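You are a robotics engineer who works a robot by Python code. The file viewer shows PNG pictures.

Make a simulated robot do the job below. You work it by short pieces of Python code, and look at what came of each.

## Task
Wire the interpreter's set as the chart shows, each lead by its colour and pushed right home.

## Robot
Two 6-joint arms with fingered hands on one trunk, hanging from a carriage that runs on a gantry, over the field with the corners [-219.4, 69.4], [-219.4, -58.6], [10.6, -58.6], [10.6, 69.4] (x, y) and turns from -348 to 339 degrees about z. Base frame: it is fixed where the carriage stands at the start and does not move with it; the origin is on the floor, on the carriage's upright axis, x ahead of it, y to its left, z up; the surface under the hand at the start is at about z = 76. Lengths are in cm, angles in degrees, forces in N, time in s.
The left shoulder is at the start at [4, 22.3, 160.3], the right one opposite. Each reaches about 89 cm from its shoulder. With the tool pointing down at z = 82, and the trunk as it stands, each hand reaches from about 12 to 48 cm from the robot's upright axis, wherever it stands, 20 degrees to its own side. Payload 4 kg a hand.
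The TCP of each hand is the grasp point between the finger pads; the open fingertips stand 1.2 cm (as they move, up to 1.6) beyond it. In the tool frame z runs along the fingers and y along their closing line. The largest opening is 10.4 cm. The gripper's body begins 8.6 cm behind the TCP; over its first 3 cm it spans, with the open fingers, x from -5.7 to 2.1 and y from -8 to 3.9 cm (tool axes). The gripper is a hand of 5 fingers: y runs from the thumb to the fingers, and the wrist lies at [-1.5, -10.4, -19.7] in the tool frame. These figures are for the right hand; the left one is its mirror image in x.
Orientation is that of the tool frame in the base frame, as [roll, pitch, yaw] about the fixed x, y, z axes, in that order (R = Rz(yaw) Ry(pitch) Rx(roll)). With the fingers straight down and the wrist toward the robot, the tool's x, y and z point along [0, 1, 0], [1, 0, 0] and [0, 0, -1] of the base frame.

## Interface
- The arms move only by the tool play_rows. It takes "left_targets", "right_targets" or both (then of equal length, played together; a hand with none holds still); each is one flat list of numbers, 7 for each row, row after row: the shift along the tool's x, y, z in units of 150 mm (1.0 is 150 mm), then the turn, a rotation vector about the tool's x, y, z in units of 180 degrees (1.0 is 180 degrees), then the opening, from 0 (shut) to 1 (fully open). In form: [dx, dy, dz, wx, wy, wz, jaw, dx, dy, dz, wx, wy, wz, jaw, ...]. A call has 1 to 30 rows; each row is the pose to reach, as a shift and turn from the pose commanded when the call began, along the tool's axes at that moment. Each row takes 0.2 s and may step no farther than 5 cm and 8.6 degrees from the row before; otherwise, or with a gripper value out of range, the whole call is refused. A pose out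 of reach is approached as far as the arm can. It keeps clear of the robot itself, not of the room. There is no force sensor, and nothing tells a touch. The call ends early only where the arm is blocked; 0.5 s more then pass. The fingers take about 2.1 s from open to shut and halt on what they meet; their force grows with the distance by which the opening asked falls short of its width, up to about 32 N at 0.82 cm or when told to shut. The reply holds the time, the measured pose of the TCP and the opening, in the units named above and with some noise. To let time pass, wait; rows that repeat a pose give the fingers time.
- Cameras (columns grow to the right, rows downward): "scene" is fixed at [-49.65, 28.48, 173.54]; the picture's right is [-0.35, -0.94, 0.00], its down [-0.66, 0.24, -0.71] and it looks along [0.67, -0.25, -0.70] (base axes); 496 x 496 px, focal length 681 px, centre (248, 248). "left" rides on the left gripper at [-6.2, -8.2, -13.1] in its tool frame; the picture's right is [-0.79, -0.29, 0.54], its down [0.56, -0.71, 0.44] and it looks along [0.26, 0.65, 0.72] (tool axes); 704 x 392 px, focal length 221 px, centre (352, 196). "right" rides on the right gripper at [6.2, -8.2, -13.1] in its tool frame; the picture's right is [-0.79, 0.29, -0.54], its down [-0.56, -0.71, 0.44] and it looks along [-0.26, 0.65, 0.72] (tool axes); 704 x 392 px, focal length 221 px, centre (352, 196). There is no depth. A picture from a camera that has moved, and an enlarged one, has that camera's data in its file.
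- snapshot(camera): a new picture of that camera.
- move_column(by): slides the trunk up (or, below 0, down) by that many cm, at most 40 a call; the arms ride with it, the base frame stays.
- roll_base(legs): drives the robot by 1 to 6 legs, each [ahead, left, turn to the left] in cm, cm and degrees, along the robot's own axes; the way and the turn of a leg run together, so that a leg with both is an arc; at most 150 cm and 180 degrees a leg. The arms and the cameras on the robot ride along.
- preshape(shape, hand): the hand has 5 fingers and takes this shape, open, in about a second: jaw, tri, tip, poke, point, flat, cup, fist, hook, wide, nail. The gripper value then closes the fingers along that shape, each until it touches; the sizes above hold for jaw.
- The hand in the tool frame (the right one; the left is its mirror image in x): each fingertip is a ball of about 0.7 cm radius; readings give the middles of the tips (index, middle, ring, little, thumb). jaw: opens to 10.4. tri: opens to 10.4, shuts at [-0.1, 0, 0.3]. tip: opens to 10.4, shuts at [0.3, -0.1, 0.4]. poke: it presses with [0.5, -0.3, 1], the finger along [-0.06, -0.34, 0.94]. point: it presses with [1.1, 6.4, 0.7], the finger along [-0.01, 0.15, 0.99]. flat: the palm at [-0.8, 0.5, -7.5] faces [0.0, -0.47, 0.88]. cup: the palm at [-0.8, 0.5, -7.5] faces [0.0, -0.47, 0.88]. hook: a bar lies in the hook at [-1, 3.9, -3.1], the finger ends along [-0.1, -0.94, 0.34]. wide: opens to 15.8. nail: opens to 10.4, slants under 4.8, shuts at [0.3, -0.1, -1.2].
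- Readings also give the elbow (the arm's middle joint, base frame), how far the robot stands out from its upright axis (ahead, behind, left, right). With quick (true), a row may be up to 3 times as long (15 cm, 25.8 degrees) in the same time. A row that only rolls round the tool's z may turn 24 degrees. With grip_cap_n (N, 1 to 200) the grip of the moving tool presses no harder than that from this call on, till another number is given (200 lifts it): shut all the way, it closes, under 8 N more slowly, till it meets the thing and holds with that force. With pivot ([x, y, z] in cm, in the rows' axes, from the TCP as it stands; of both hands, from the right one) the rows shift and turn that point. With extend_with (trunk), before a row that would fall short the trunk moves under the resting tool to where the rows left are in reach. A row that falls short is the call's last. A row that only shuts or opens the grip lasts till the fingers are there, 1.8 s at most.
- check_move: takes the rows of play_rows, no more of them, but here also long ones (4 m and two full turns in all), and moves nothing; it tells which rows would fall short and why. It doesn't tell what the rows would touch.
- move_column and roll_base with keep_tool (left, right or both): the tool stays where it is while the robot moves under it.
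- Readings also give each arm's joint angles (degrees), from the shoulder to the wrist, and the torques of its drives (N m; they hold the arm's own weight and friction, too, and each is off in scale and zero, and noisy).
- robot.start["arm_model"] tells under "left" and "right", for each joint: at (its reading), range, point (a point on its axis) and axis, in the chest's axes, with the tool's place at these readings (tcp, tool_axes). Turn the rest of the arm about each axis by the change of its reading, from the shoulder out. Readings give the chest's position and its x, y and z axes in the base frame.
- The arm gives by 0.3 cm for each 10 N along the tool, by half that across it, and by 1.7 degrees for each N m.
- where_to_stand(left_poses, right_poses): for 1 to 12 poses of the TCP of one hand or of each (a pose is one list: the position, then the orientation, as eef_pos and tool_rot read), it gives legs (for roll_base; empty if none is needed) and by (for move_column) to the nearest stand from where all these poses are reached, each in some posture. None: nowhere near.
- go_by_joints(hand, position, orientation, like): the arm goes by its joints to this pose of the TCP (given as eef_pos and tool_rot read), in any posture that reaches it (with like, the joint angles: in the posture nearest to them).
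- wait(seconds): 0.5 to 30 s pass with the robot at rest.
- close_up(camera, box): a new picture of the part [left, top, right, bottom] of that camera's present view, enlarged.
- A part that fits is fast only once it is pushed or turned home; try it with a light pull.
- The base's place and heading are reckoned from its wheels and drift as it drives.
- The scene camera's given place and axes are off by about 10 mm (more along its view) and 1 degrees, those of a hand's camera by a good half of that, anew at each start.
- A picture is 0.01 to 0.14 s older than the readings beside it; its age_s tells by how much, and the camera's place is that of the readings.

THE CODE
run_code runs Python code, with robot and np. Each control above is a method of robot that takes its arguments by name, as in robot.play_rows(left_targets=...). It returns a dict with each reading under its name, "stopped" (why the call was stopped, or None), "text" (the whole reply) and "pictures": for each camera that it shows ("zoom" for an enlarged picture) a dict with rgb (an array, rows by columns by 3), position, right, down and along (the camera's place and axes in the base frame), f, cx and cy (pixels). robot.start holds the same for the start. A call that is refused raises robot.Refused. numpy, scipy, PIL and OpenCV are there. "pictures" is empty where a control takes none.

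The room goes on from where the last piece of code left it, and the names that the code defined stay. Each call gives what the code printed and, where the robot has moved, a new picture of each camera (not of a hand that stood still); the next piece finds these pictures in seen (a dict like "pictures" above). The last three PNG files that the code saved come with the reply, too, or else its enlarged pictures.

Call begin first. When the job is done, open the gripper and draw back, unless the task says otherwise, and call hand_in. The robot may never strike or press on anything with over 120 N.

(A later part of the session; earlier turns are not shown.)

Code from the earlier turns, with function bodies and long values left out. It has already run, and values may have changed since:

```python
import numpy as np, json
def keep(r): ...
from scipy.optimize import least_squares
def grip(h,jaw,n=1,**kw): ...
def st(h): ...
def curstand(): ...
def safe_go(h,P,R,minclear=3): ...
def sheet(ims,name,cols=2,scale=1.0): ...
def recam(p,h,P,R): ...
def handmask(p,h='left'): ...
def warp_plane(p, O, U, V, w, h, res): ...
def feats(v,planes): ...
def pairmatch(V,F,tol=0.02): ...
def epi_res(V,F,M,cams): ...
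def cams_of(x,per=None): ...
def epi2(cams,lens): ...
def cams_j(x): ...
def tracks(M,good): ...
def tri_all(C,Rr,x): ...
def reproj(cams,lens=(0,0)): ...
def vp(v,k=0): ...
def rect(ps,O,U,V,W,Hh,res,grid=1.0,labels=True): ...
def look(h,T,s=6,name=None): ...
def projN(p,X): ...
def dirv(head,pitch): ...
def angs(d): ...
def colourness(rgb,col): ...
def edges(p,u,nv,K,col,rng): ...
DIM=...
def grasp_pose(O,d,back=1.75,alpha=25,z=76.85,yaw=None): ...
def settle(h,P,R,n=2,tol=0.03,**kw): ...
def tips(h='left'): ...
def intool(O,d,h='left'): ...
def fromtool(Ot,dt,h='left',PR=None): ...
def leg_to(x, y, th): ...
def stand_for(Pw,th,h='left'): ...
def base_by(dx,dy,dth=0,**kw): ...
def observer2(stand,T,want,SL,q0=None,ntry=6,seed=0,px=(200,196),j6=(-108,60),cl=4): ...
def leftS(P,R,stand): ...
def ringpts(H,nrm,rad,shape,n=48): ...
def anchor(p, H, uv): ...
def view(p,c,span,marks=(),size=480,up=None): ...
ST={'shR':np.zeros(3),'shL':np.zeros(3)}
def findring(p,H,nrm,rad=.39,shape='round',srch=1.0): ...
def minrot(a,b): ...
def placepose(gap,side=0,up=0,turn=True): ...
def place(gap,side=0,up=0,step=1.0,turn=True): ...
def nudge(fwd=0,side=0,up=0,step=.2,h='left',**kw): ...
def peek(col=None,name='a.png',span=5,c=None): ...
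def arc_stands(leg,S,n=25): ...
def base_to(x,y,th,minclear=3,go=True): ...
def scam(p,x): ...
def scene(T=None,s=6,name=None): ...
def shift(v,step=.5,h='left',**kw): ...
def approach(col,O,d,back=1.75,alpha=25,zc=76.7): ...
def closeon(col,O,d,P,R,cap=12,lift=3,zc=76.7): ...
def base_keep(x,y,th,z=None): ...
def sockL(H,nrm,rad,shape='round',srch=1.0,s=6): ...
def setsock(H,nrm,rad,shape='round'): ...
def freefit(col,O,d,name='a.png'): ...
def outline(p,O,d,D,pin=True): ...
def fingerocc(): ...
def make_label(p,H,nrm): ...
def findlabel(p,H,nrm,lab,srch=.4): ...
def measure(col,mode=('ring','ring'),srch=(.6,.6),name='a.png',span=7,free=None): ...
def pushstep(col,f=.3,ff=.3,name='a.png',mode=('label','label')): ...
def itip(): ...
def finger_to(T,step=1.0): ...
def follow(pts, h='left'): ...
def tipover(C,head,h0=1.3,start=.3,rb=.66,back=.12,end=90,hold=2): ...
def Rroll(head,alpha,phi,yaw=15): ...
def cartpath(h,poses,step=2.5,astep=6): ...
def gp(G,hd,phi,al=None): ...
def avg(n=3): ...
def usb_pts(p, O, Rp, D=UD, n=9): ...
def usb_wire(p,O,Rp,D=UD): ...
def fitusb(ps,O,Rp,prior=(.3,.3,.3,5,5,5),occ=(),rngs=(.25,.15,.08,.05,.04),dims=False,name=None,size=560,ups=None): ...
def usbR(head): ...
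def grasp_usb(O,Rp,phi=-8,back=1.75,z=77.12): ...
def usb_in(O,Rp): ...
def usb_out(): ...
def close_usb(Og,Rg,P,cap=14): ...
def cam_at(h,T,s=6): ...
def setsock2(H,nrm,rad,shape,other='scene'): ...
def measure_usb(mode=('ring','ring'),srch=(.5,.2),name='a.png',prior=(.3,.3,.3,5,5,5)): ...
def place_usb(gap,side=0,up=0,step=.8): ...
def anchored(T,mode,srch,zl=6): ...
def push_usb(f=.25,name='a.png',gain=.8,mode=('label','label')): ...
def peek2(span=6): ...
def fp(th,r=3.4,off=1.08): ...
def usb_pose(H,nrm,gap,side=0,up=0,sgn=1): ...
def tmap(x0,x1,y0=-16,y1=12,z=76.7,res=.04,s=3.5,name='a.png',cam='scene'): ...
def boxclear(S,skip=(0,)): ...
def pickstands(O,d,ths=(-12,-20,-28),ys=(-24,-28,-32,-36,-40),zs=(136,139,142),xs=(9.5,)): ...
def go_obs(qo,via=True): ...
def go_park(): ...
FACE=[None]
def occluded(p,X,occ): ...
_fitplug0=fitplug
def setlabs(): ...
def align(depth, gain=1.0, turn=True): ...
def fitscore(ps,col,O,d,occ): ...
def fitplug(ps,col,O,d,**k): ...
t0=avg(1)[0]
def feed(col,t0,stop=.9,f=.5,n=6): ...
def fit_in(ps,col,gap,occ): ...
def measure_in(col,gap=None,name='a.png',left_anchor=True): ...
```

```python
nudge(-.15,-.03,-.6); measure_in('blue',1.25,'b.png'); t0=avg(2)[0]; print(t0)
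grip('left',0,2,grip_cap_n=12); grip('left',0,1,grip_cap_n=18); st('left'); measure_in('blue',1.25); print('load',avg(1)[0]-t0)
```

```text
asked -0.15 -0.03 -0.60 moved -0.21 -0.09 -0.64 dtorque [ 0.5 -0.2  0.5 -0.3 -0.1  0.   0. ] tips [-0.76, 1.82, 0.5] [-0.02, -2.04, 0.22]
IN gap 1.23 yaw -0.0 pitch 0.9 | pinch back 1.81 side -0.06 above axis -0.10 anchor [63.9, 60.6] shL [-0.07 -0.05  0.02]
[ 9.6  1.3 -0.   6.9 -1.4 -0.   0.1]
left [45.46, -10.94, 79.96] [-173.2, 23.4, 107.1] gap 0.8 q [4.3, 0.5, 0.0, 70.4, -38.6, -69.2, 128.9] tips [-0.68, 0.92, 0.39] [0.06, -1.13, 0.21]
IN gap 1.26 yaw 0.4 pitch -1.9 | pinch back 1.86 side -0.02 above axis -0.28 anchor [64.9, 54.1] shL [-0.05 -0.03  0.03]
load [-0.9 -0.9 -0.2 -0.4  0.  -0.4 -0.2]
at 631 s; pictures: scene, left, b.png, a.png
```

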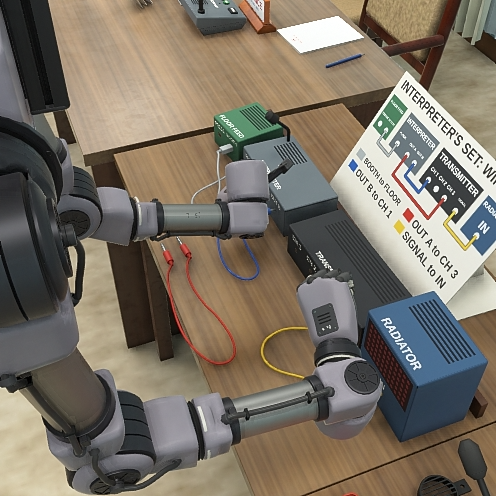

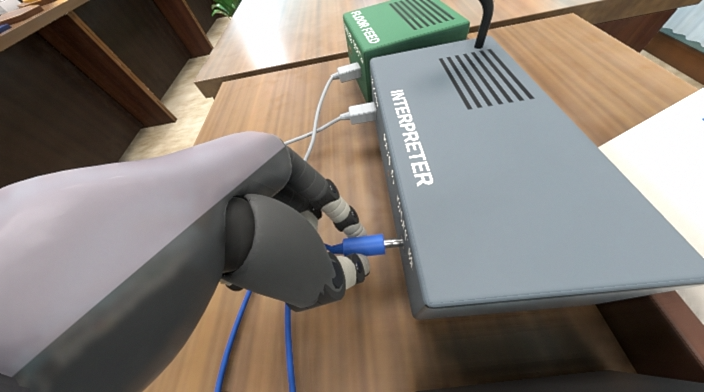

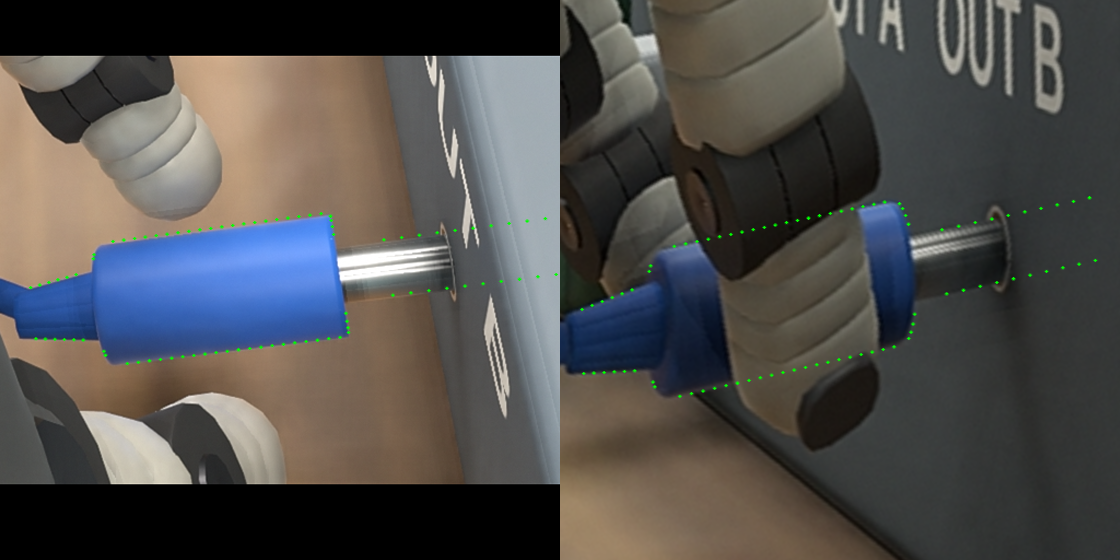

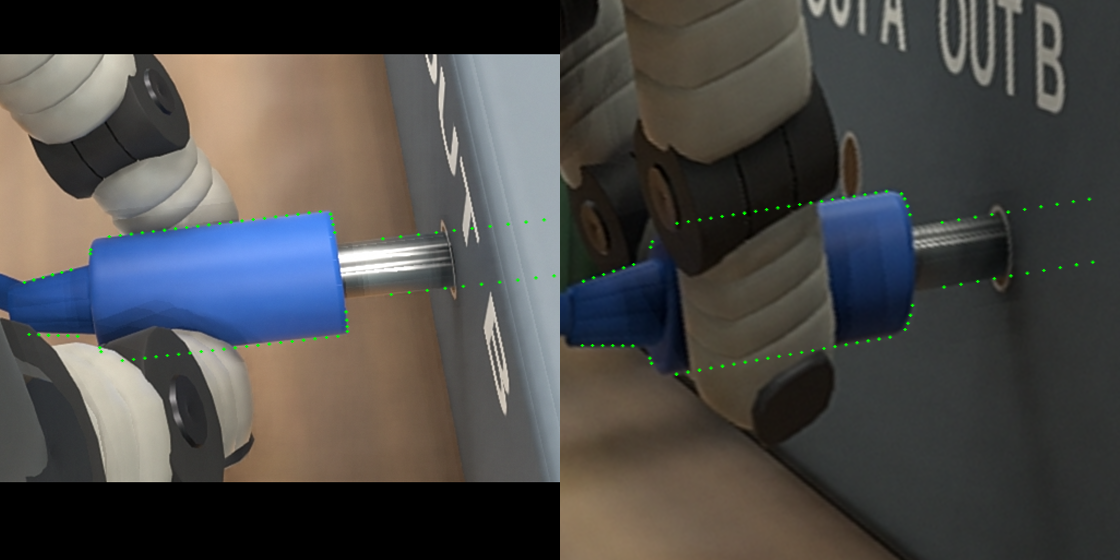

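```python
def push_in(col,f=.3,ff=.15,name='a.png'):
    lever=(3-ST['e'][0])+1.8+.4*ST['e'][0]
    yaw=np.radians((angs(ST['d'])[0]-angs(ST['n'])[0]+180)%360-180);pit=np.radians(angs(ST['d'])[1])
    nudge(f,float(np.clip(yaw*lever*.7,-.08,.08)),ff*f+float(np.clip(pit*lever*.7,-.1,.1)),step=.12); measure_in(col,name=name); print('   load',avg(1)[0]-t0)
for i in range(3): push_in('blue')
```

```text
asked 0.30 0.02 -0.04 moved 0.05 0.02 -0.20 dtorque [ 2.   0.7  0.3 -0.1  0.2  0.8  0.1] tips [-0.68, 0.92, 0.39] [0.12, -1.1, 0.27]
IN gap 1.27 yaw -0.4 pitch -0.9 | pinch back 1.81 side 0.03 above axis -0.44 anchor [58.0, 55.9] shL [ 0.02 -0.02  0.05]
   load [ 1.4 -0.8  0.6  0.   0.   0.4 -0.1]
asked 0.30 -0.02 0.00 moved 0.08 0.05 -0.02 dtorque [ 1.6 -0.5 -0.6  1.3 -0.1  0.5 -0. ] tips [-0.68, 0.92, 0.39] [0.12, -1.1, 0.27]
IN gap 1.20 yaw 0.2 pitch -0.4 | pinch back 1.80 side 0.04 above axis -0.44 anchor [54.6, 59.3] shL [-0.05 -0.03  0.03]
   load [ 3.  -0.7  0.   0.6 -0.2  0.9  0. ]
asked 0.30 0.01 0.02 moved 0.20 -0.01 0.12 dtorque [ 2.5 -0.2 -0.1  1.  -0.2  0.7  0.1] tips [-0.68, 0.92, 0.39] [0.12, -1.1, 0.27]
IN gap 1.06 yaw -0.3 pitch -0.1 | pinch back 1.76 side -0.05 above axis -0.32 anchor [54.9, 62.6] shL [-0.08 -0.02  0.02]
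   load [ 5.  -0.6  0.2  1.5 -0.3  1.6  0. ]
at 637 s; pictures: scene, left, a.png
```

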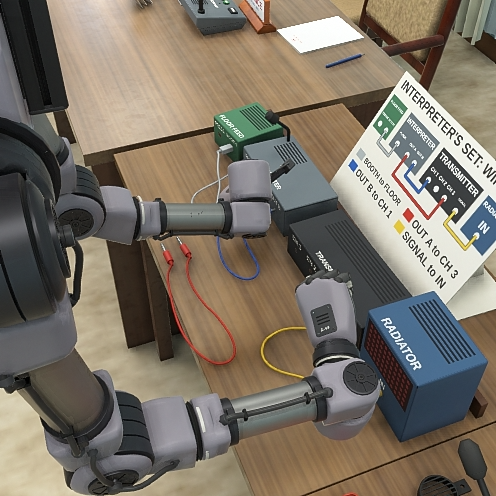

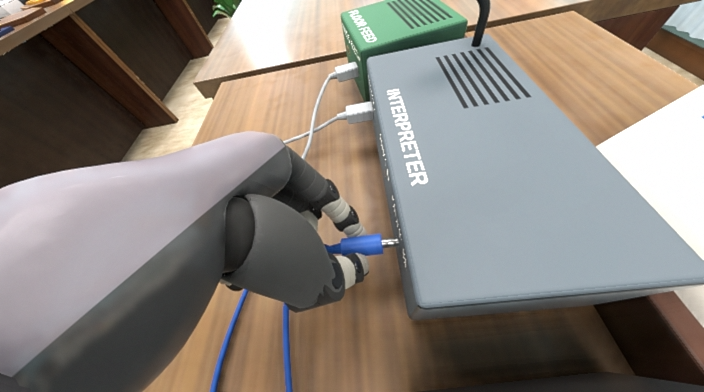

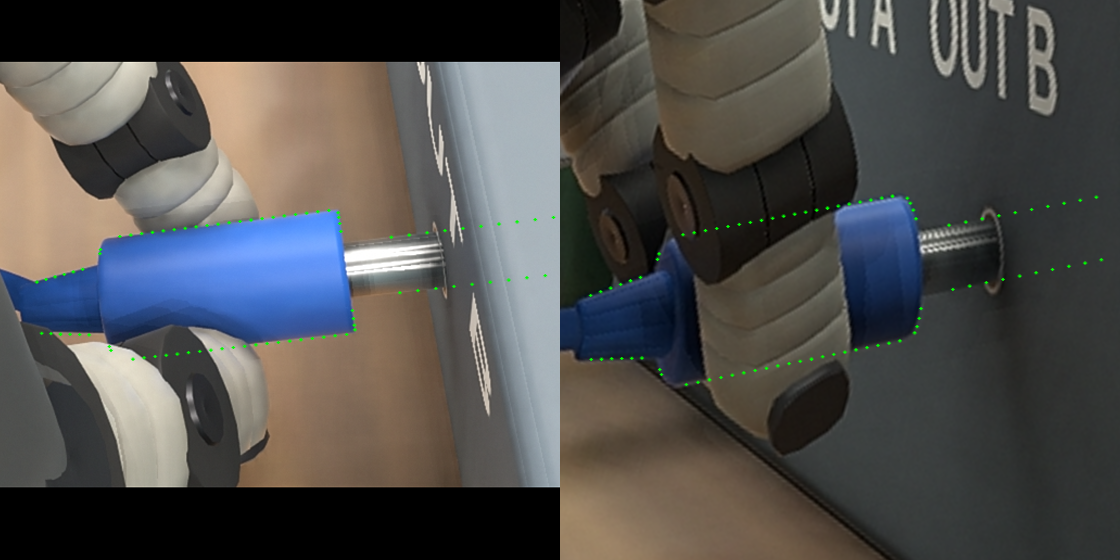

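```python
for i in range(2): push_in('blue',.3,.3)
```

```text
asked 0.30 -0.01 0.09 moved 0.06 0.02 -0.13 dtorque [ 2.3  0.3 -0.2  0.4 -0.1  0.4  0.1] tips [-0.68, 0.92, 0.39] [0.12, -1.1, 0.27]
IN gap 1.00 yaw -0.5 pitch 0.1 | pinch back 1.73 side -0.00 above axis -0.46 anchor [56.0] shL [-0.05 -0.01  0.02]
   load [ 6.8 -0.9  0.   2.3 -0.5  2.2  0.1]
asked 0.30 -0.02 0.09 moved 0.22 -0.00 0.10 dtorque [ 0.5  0.2  0.1 -0.2 -0.1 -0.1  0. ] tips [-0.68, 0.92, 0.39] [0.02, -1.09, 0.15]
IN gap 0.64 yaw 0.0 pitch -0.8 | pinch back 1.76 side 0.03 above axis -0.35 anchor [55.2] shL [-0.08 -0.1   0.02]
   load [ 7.  -0.3 -0.1  2.9 -0.7  2.   0.1]
at 641 s; pictures: scene, left, a.png
```

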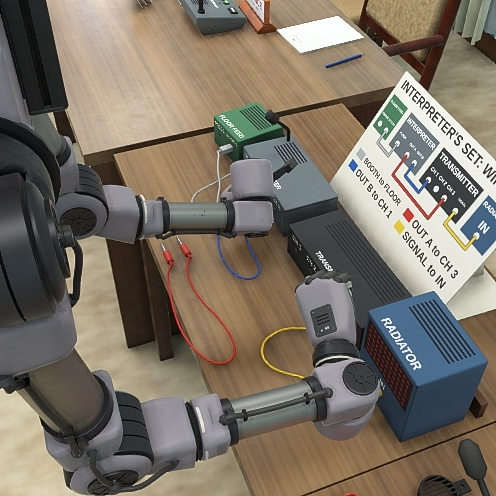

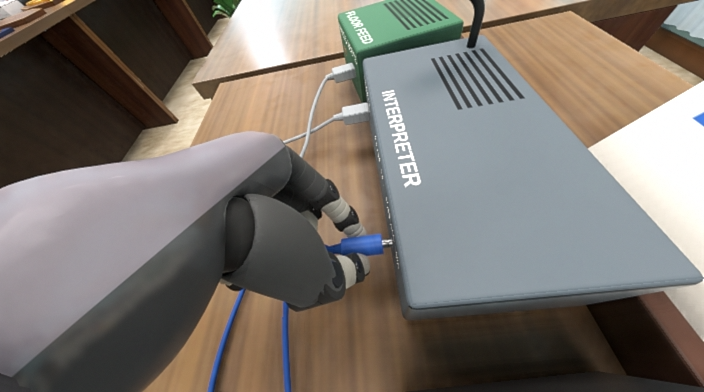

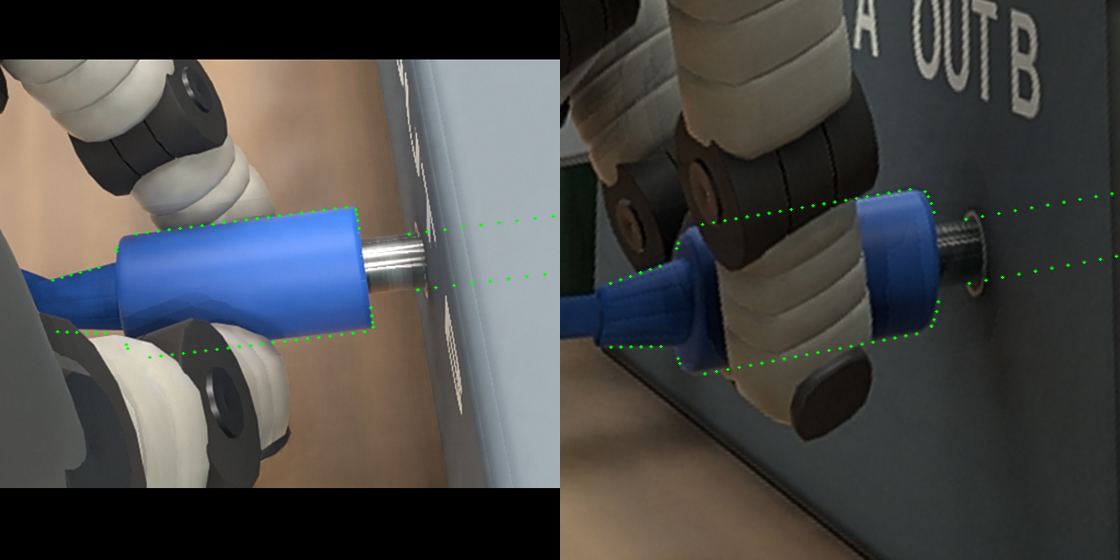

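```python
for i in range(2): push_in('blue',.3,.15)
```

```text
asked 0.30 0.00 0.01 moved 0.23 -0.13 -0.02 dtorque [ 0.8 -0.8 -0.2 -0.4  0.1  0.2  0. ] tips [-0.68, 0.92, 0.39] [0.02, -1.09, 0.15]
IN gap 0.36 yaw 0.3 pitch -0.4 | pinch back 1.76 side 0.02 above axis -0.35 anchor [50.6] shL [ 0.03 -0.14  0.02]
   load [ 7.5 -0.9 -0.3  3.  -0.6  2.1  0.2]
asked 0.30 0.01 0.03 moved 0.43 -0.00 0.27 dtorque [ 0.6  0.8  0.3 -0.4 -0.  -0.  -0. ] tips [-0.68, 0.92, 0.39] [0.02, -1.09, 0.15]
IN gap 0.03 yaw 0.5 pitch -0.8 | pinch back 1.75 side -0.09 above axis -0.09 anchor [51.5] shL [-0.1  -0.04  0.02]
   load [ 8.  -0.6  0.3  2.8 -0.7  2.   0.2]
at 645 s; pictures: scene, left, a.png
```

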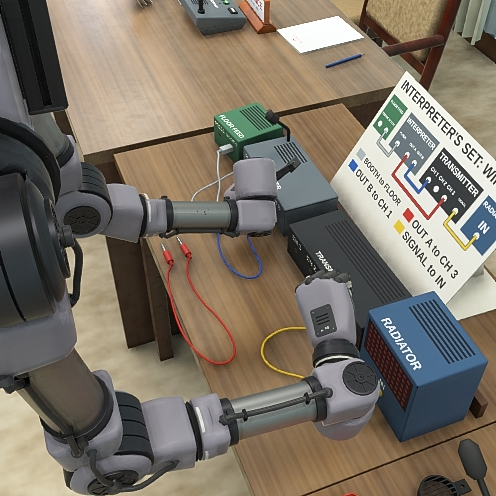

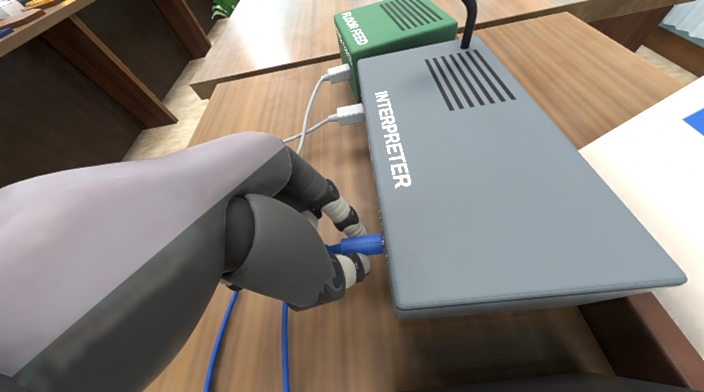

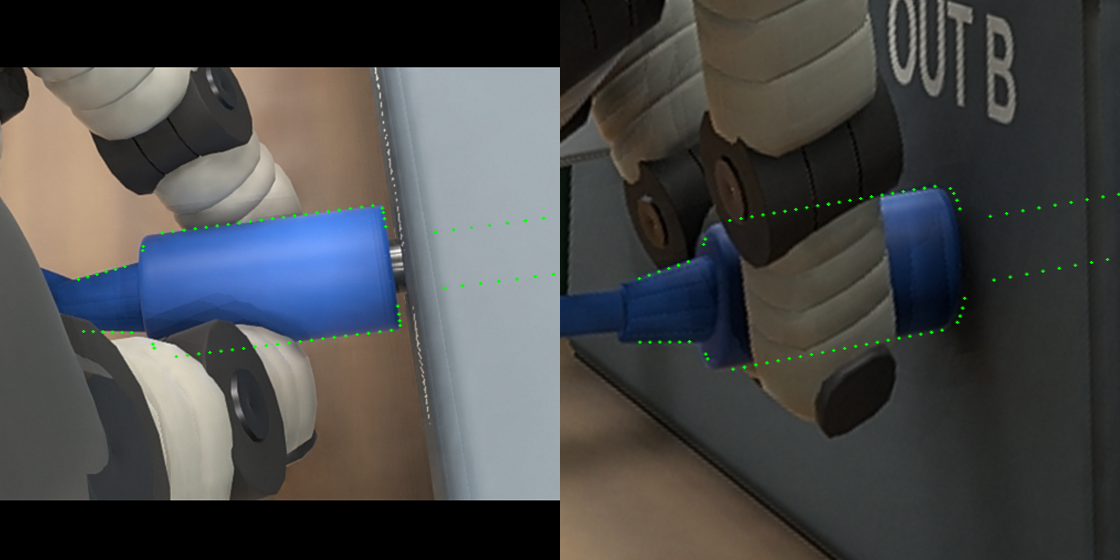

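```python
push_in('blue',.25,.15,'b.png'); push_in('blue',.2,.25)
```

```text
asked 0.25 0.02 0.01 moved 0.13 0.08 -0.27 dtorque [ 1.   0.5 -0.5  0.2  0.   0.3 -0. ] tips [-0.68, 0.92, 0.39] [0.05, -1.05, 0.22]
IN gap -0.12 yaw 0.1 pitch -0.7 | pinch back 1.72 side 0.05 above axis -0.39 anchor [45.0] shL [-0.04 -0.08  0.02]
   load [ 8.7  0.4  0.1  3.  -0.8  2.3  0.2]
asked 0.20 0.00 0.03 moved 0.19 -0.10 0.14 dtorque [ 1.5 -1.  -0.2  0.8 -0.   0.5  0.1] tips [-0.68, 0.92, 0.39] [0.05, -1.05, 0.22]
IN gap -1.43 yaw 0.0 pitch 0.0 | pinch back 2.84 side -0.02 above axis -0.20 anchor [43.9] shL [-0.04 -0.08  0.02]
   load [ 9.7 -0.3 -0.3  4.1 -0.9  2.7  0.3]
at 648 s; pictures: scene, b.png, a.png
```

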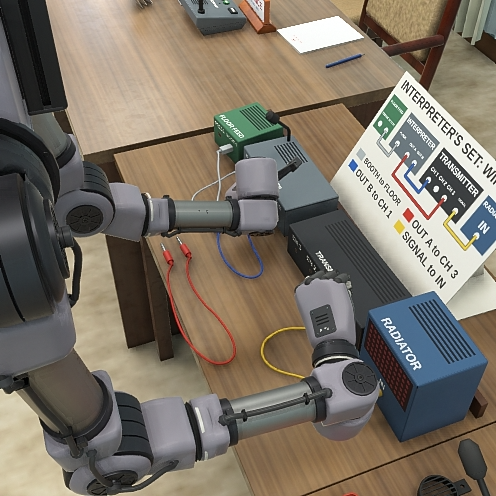

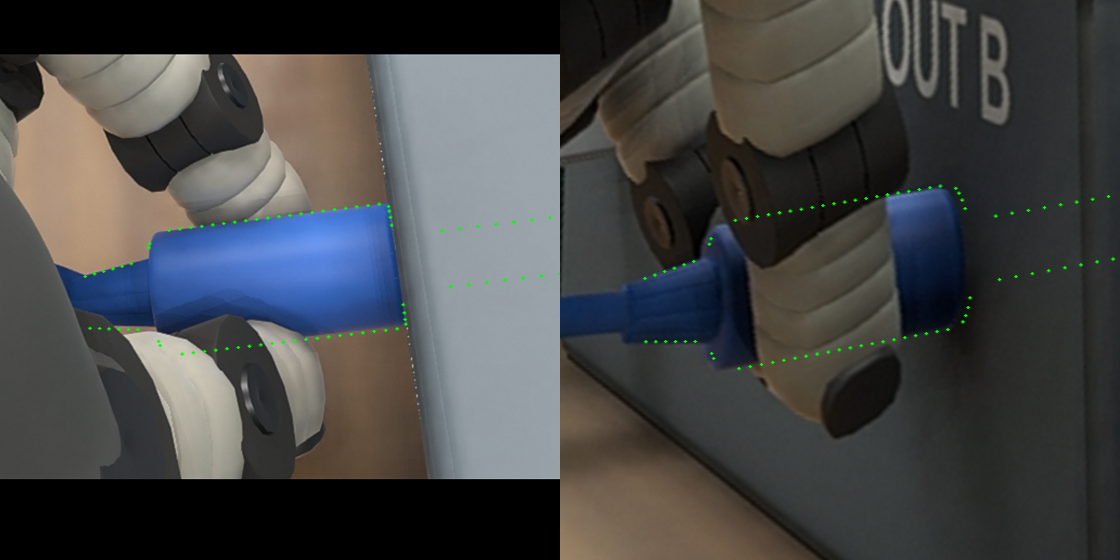

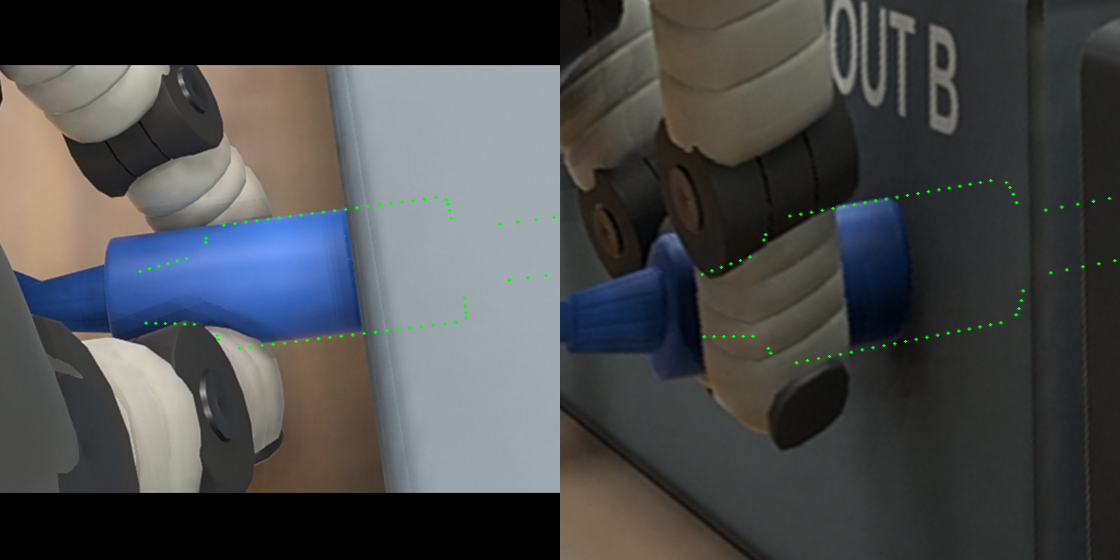

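```python
def pk(span=6):
    c=ST['H']-1.4*ST['n'];return [view(cam_at(h,c)[0],c,span,size=450,up=[0,0,1] if i else None) for i,h in enumerate(('left','right'))]
ST['shL']=np.array([-.04,-.08,.02]);ims=pk()
nudge(-1.15,0,-.17,step=.15); print(avg(2)[0]-t0); ims+=pk()
nudge(-.3,0,-.05,step=.1); print(avg(2)[0]-t0); ims+=pk()
sheet(ims[0::2]+ims[1::2],'a.png',3)
```

```text
asked -1.15 0.00 -0.17 moved -0.34 0.13 0.05 dtorque [-7.5  1.1  0.  -2.6  0.2 -2.8 -0.3] tips [-0.68, 0.92, 0.39] [-0.09, -1.26, 0.3]
[ 1.8  0.3  0.2  1.  -0.5 -0.1  0. ]
asked -0.30 0.00 -0.05 moved -0.02 -0.02 0.00 dtorque [-1.5 -1.  -0.2 -1.  -0.1 -0.5  0. ] tips [-0.66, 0.94, 0.39] [0.04, -1.26, 0.3]
[-0.2 -0.7  0.   0.2 -0.4 -0.8 -0.1]
at 653 s; pictures: scene, right, a.png
```

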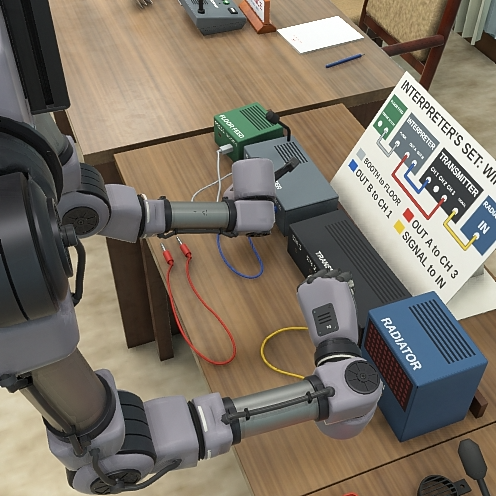

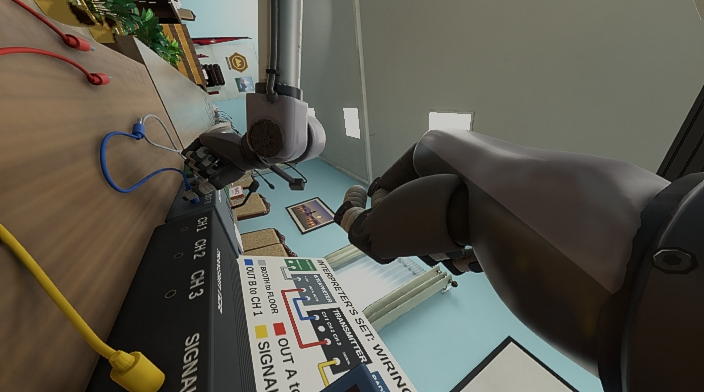

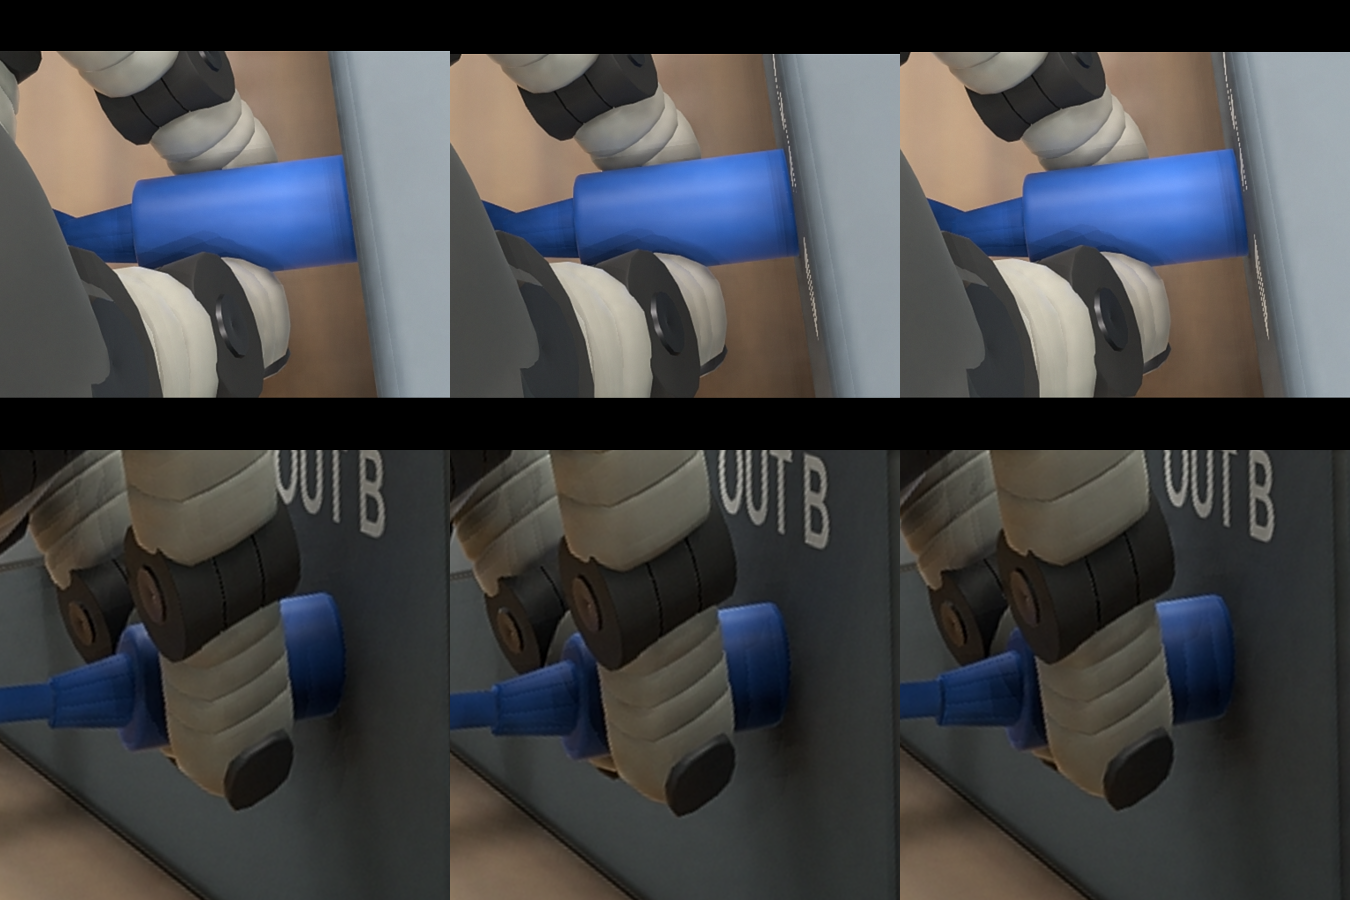

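```python
nudge(.3,0,.05); grip('left',.26,2); nudge(-.4,0,2.2,step=.5); ims=pk(); nudge(-3,0,5,step=1.2); ims+=pk(); sheet(ims,'b.png',4)
r=go_park()
pl=look('left',np.array([45,-2,76.7]),2,'a.png')
```

```text
asked 0.30 0.00 0.05 moved 0.04 -0.00 -0.01 dtorque [ 1.5 -0.3  0.5  0.5 -0.1  0.5  0.1] tips [-0.58, 0.78, 0.41] [0.04, -1.26, 0.3]
asked -0.40 0.00 2.20 moved -0.29 -0.06 2.24 dtorque [-0.2 -0.5  0.5 -0.2 -0.  -0.1 -0. ] tips [-0.73, 2.03, 0.3] [0.0, -2.11, 0.31]
asked -3.00 0.00 5.00 moved -2.87 0.05 5.03 dtorque [-0.8  0.4 -0.1  0.6 -0.1  0.1  0. ] tips [-0.73, 2.03, 0.3] [0.0, -2.11, 0.31]
(np.float64(4.8), np.float64(17.5))
(np.float64(6.0), np.float64(18.7))
(np.float64(9.7), np.float64(26.7))
right [-30.39, -24.39, 132.82] [171.7, 4.3, -8.7] gap 0.04 q [57.5, 11.6, 0.0, 95.4, 4.6, -107.6, -0.1] tips [0.65, -0.5, -5.74] [2.03, 1.78, -1.94]
at 667 s; pictures: scene, right, left, b.png, a.png
```

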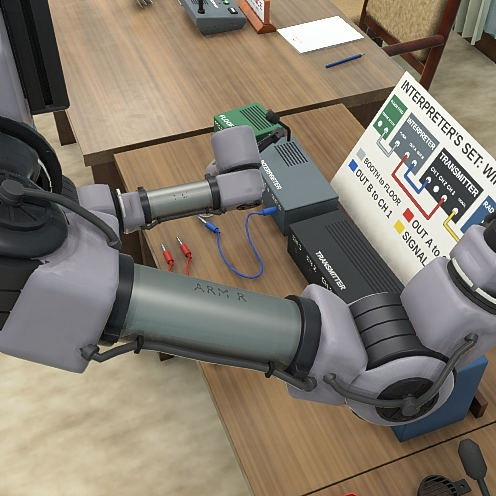

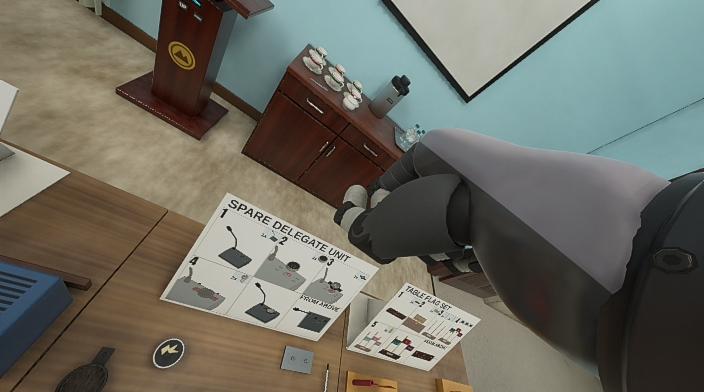

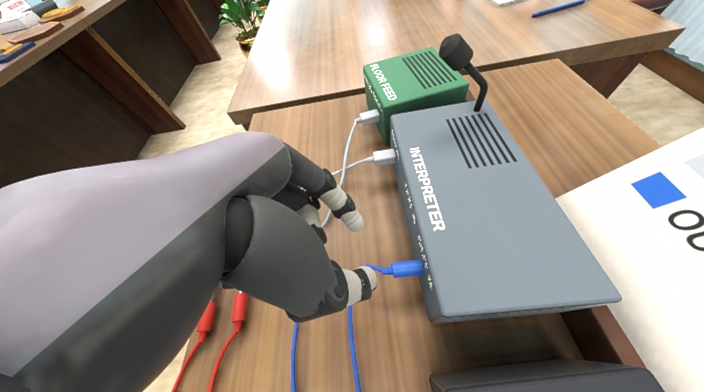

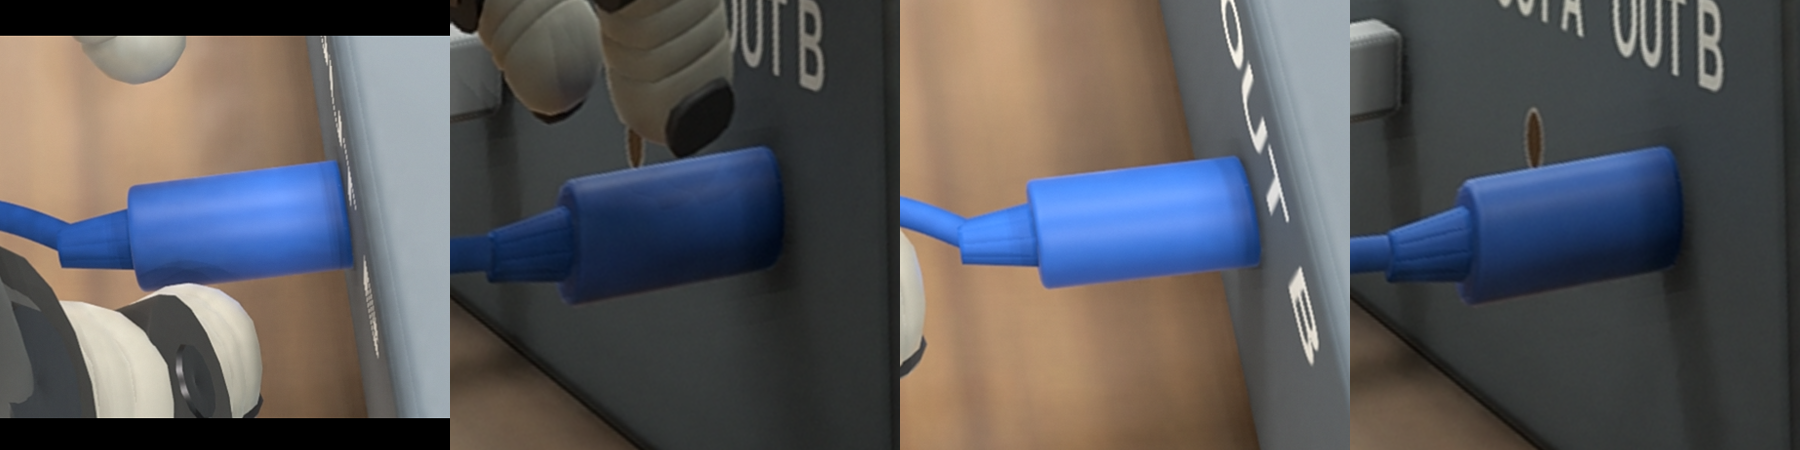

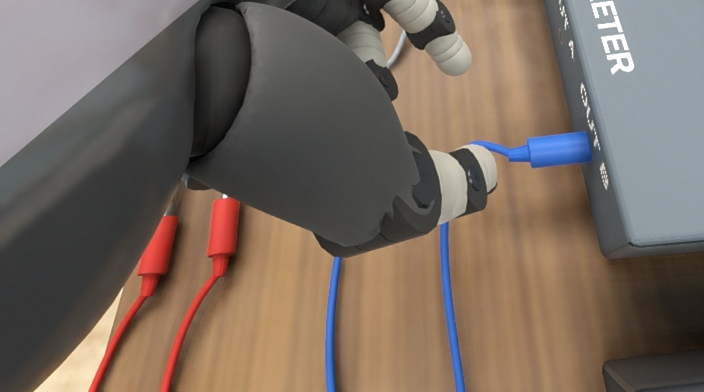

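```python
P_,R_=gp((45,4,90),-85,0,25); r=safe_go('left',P_,R_); st('left')
pl=look('left',np.array([48.5,-1,76.7]),4,'b.png')
pw=look('left',np.array([45,-2,76.7]),1.5)
tmap(24,64,cam=[pw]);
```

```text
left [44.97, 4.36, 90.36] [-172.9, 24.1, 111.7] gap 2.67 q [-21.4, -3.7, 0.0, 113.7, -40.4, -84.5, 120.9] tips [-0.73, 2.03, 0.3] [0.0, -2.11, 0.31]
at 669 s; pictures: scene, left, b.png, a.png
```

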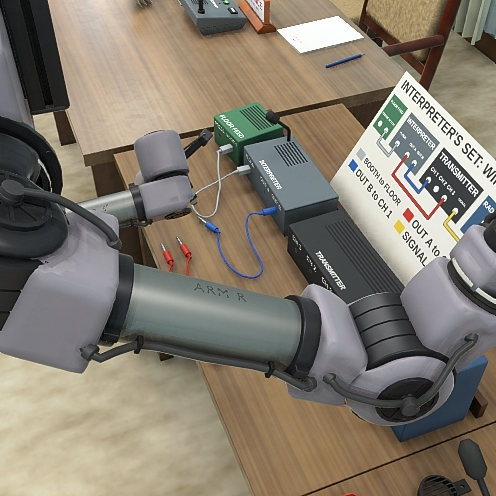

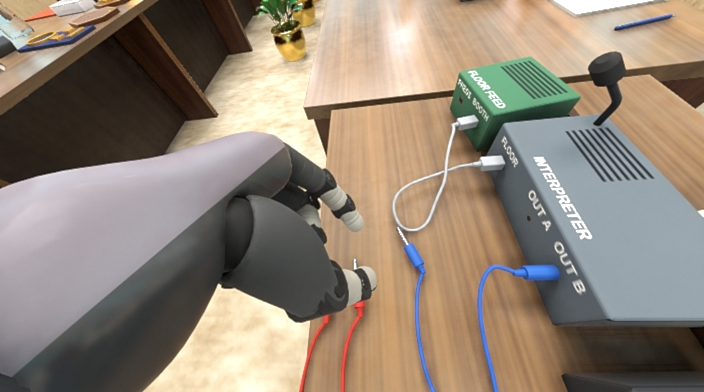

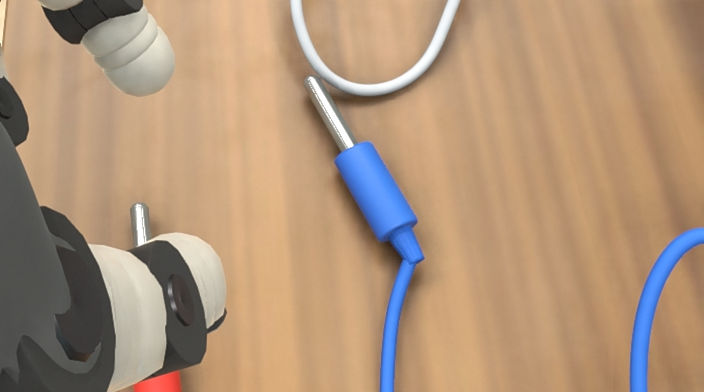

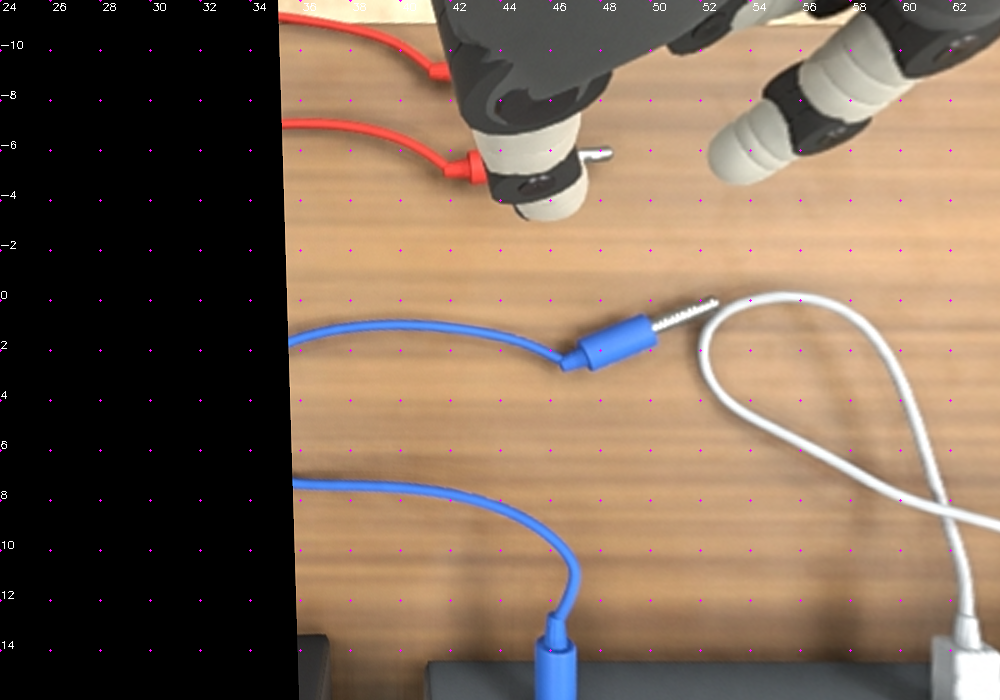

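```python
OA,dA,_,_=fitplug([pl],'blue',np.array([50.1,-1.2,76.7]),dirv(24,0),z=76.7,pitch=0,rngs=(.7,.35,.2,.1,.05),name='a.png')
pickstands(OA,dA,ths=(0,-5,-10),ys=(-28,-32,-36,-40,-44),zs=(137,140))
```

```text
blue O [49.92 -1.16 76.7 ] head/pitch [22.4  0. ]  [(63, 0.27)]
(9.5, -36, 0, 137) [ -2.  -7.   0.  77. -46. -81. 145.] 16 L (1.8, 1) R 13.8
(9.5, -36, 0, 140) [ -1.  -7.   0.  70. -46. -77. 150.] 16 L (1.8, 1) R 16.2
(9.5, -40, 0, 137) [ -2.  -2.   0.  78. -40. -81. 144.] 21 L (1.8, 1) R 16.6
(9.5, -40, 0, 140) [ -1.  -2.   0.  70. -41. -76. 148.] 21 L (1.8, 1) R 18.7
(9.5, -44, 0, 137) [ -2.   3.   0.  78. -35. -80. 143.] 26 L (1.8, 1) R 19.7
(9.5, -44, 0, 140) [ -1.   3.   0.  70. -36. -75. 147.] 25 L (1.8, 1) R 21.6
(9.5, -36, -5, 137) [ -6.  -4.   0.  81. -41. -84. 148.] 19 L (1.8, 1) R 15.8
(9.5, -36, -5, 140) [ -4.  -3.   0.  74. -41. -80. 152.] 20 L (1.8, 1) R 18.0
(9.5, -40, -5, 137) [ -6.   2.   0.  82. -36. -84. 147.] 25 L (1.8, 1) R 18.8
(9.5, -40, -5, 140) [ -5.   2.   0.  75. -36. -79. 151.] 21 L (1.8, 1) R 20.8
(9.5, -44, -5, 137) [ -7.   7.   0.  82. -30. -83. 147.] 25 L (1.8, 1) R 22.1
(9.5, -44, -5, 140) [ -5.   7.   0.  74. -31. -78. 150.] 22 L (1.8, 1) R 23.8
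(9.5, -32, -10, 137) [ -8.  -5.   0.  84. -42. -87. 152.] 18 L (1.8, 1) R 14.8
(9.5, -32, -10, 140) [ -7.  -5.   0.  77. -42. -83. 156.] 16 L (1.8, 1) R 17.1
(9.5, -36, -10, 137) [ -9.   0.   0.  85. -36. -87. 151.] 21 L (1.8, 1) R 17.7
(9.5, -36, -10, 140) [ -8.   0.   0.  78. -37. -82. 155.] 17 L (1.8, 1) R 19.8
(9.5, -40, -10, 137) [-11.   6.   0.  86. -31. -86. 151.] 21 L (1.8, 1) R 20.9
(9.5, -40, -10, 140) [ -9.   5.   0.  78. -32. -81. 154.] 18 L (1.8, 1) R 22.7
(9.5, -44, -10, 137) [-12.  12.   0.  85. -25. -85. 152.] 20 L (1.8, 1) R 24.1
(9.5, -44, -10, 140) [-10.  11.   0.  78. -27. -80. 154.] 18 L (1.8, 1) R 25.9
at 669 s; pictures: a.png
```

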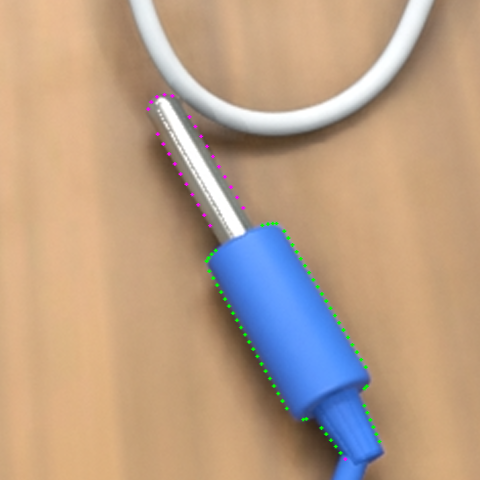

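```python
def go_pick(col,O,d,S):
    keep(robot.move_column(by=float(143-curstand()[3])))
    r=base_to(4,10,-60)
    if r: r=base_to(4,S[1],S[2])
    if r: r=base_to(S[0],S[1],S[2])
    if not r: return
    keep(robot.move_column(by=float(S[3]-curstand()[3]))); st('left')
    P_,R_=grasp_pose(O,d,z=76.95); r=safe_go('left',P_+[0,0,7],R_); st('left')
    if r is None: return
    pl=look('left',O-d,4); o=fitplug([pl],col,O,d,z=76.7,pitch=0,occ=fingerocc(),rngs=(1.0,.7,.35,.2,.1,.05),name='c.png')
    return approach(col,o[0],o[1])
A=go_pick('blue',OA,dA,(9.5,-38,-5,138))
```

```text
clear {'left': np.float64(16.8), 'right': np.float64(13.1)} max x 9.7 tcp path [[45.0, 4.0], [46.0, 3.0], [48.0, 3.0], [50.0, 2.0], [51.0, 2.0]]
stand [  4.   10.  -59.4 143. ]
clear {'left': np.float64(4.7), 'right': np.float64(14.0)} max x 4.0 tcp path [[52.0, 2.0], [48.0, 2.0], [44.0, 1.0], [41.0, -1.0], [38.0, -4.0]]
stand [  4.1 -38.1  -4.8 143.1]
clear {'left': np.float64(4.7), 'right': np.float64(21.7)} max x 9.5 tcp path [[38.0, -4.0], [39.0, -4.0], [41.0, -4.0], [42.0, -4.0], [43.0, -4.0]]
stand [  9.5 -38.   -5.  143.1]
left [43.37, -3.79, 88.56] [-173.0, 24.2, -160.1] gap 2.67 q [-21.3, -3.7, 0.0, 113.9, -40.4, -84.7, 120.7] tips [-0.73, 2.03, 0.3] [0.0, -2.11, 0.31]
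left [47.87, -1.91, 84.18] [-173.1, 23.9, -141.3] gap 2.67 q [-7.3, -1.0, 0.0, 94.4, -38.3, -92.9, 140.1] tips [-0.73, 2.03, 0.3] [0.0, -2.11, 0.31]
blue O [49.95 -1.04 76.7 ] head/pitch [23.1  0. ]  [(26, 0.32)]
blue O [50.  -1.1 76.7] head/pitch [22.6  0. ]  [(40, 0.19)]
blue O [50.05 -1.15 76.7 ] head/pitch [22.2  0. ]  [(54, 0.27)]
to go [ 0.03  0.01 -0.83] [-0.1  0.1 -0.9]
left [47.97, -2.01, 77.96] [-173.1, 24.2, -140.4] gap 2.43 q [-5.7, -0.9, 0.0, 81.4, -38.3, -84.4, 147.9] tips [-0.7, 1.83, 0.39] [-0.01, -2.17, 0.31]
at 684 s; pictures: scene, right, left, c.png, b.png, a.png
```

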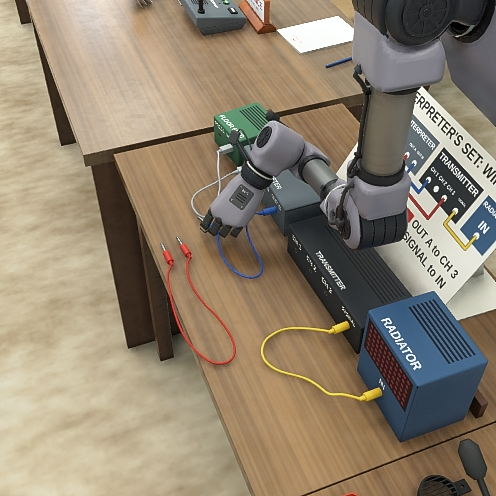

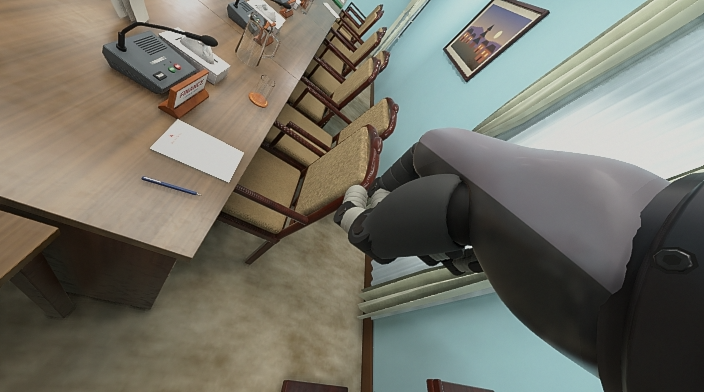

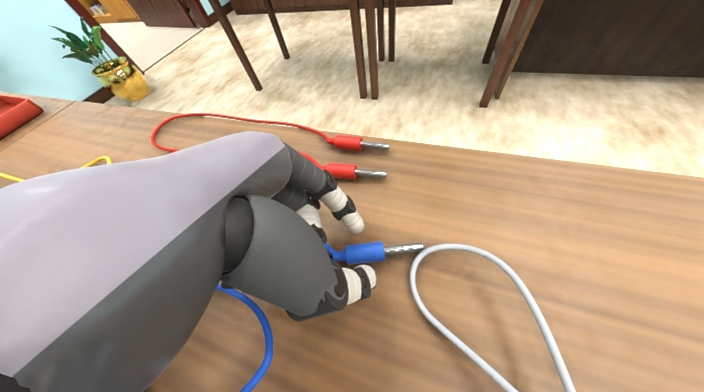

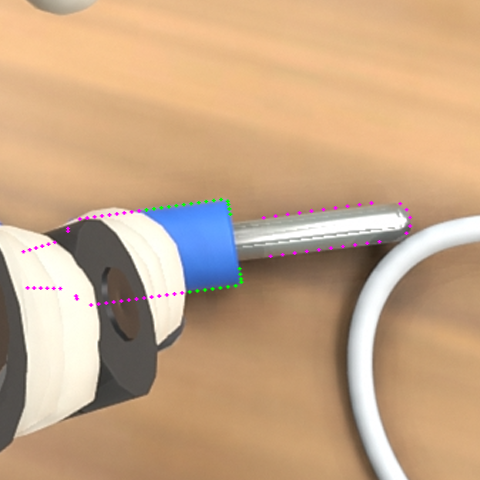

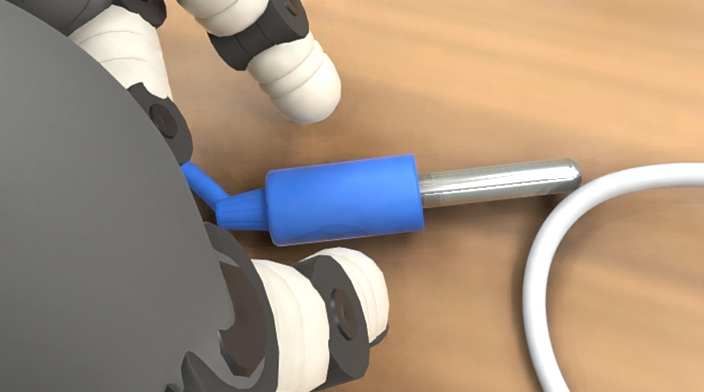

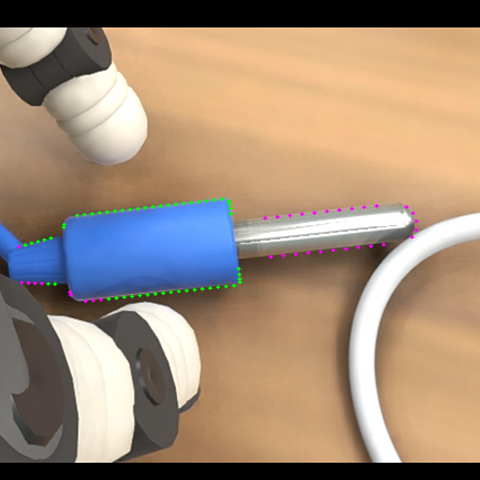

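```python
O,d,P,R=A
closeon('blue',O,d,P-[0,0,.08],R,lift=.4)
shift(-1.2*d+[0,0,.5],.5); shift([0,0,3],.7); st('left'); ST['Ot']=np.array([-1.72,-.55,1.3])
```

```text
shift asked [ 0.03  0.01 -0.91] moved [-0.03  0.   -0.87]
tips (array([47.54, -0.19, 76.83]), array([49.08, -3.44, 77.09]))
blue O [49.99 -1.14 76.7 ] head/pitch [22.3  0. ]  [(50, 0.23)]
left [47.94, -2.01, 77.09] [-173.1, 24.2, -140.4] gap 1.1 q [-5.4, -0.9, 0.0, 79.4, -38.4, -83.1, 148.9] tips [-0.61, 0.99, 0.23] [0.21, -1.18, 0.13]
shift asked [0.  0.  0.4] moved [ 0.01 -0.06  0.38]
left [47.95, -2.07, 77.47] [-172.8, 24.1, -140.4] gap 1.06 q [-5.5, -0.9, 0.0, 80.2, -38.3, -83.6, 148.5] tips [-0.61, 1.06, 0.44] [0.21, -1.18, 0.13]
blue O [49.92 -1.3  76.52] head/pitch [14.8 -1.3]  [(34, 0.2)]
in tool [-1.79 -0.49  1.3 ] [-0.87 -0.25  0.42] -> [-1.44 -0.44  1.76] [-0.82 -0.37  0.44]
shift asked [-1.11 -0.45  0.5 ] moved [-1.1 -0.4  0.6]
shift asked [0 0 3] moved [0.07 0.05 2.99]
left [46.92, -2.42, 81.06] [-173.0, 24.0, -140.5] gap 0.95 q [-8.3, -1.9, 0.0, 89.6, -39.0, -88.8, 144.4] tips [-0.59, 1.0, 0.43] [-0.08, -1.08, 0.29]
at 690 s; pictures: scene, left, a.png
```

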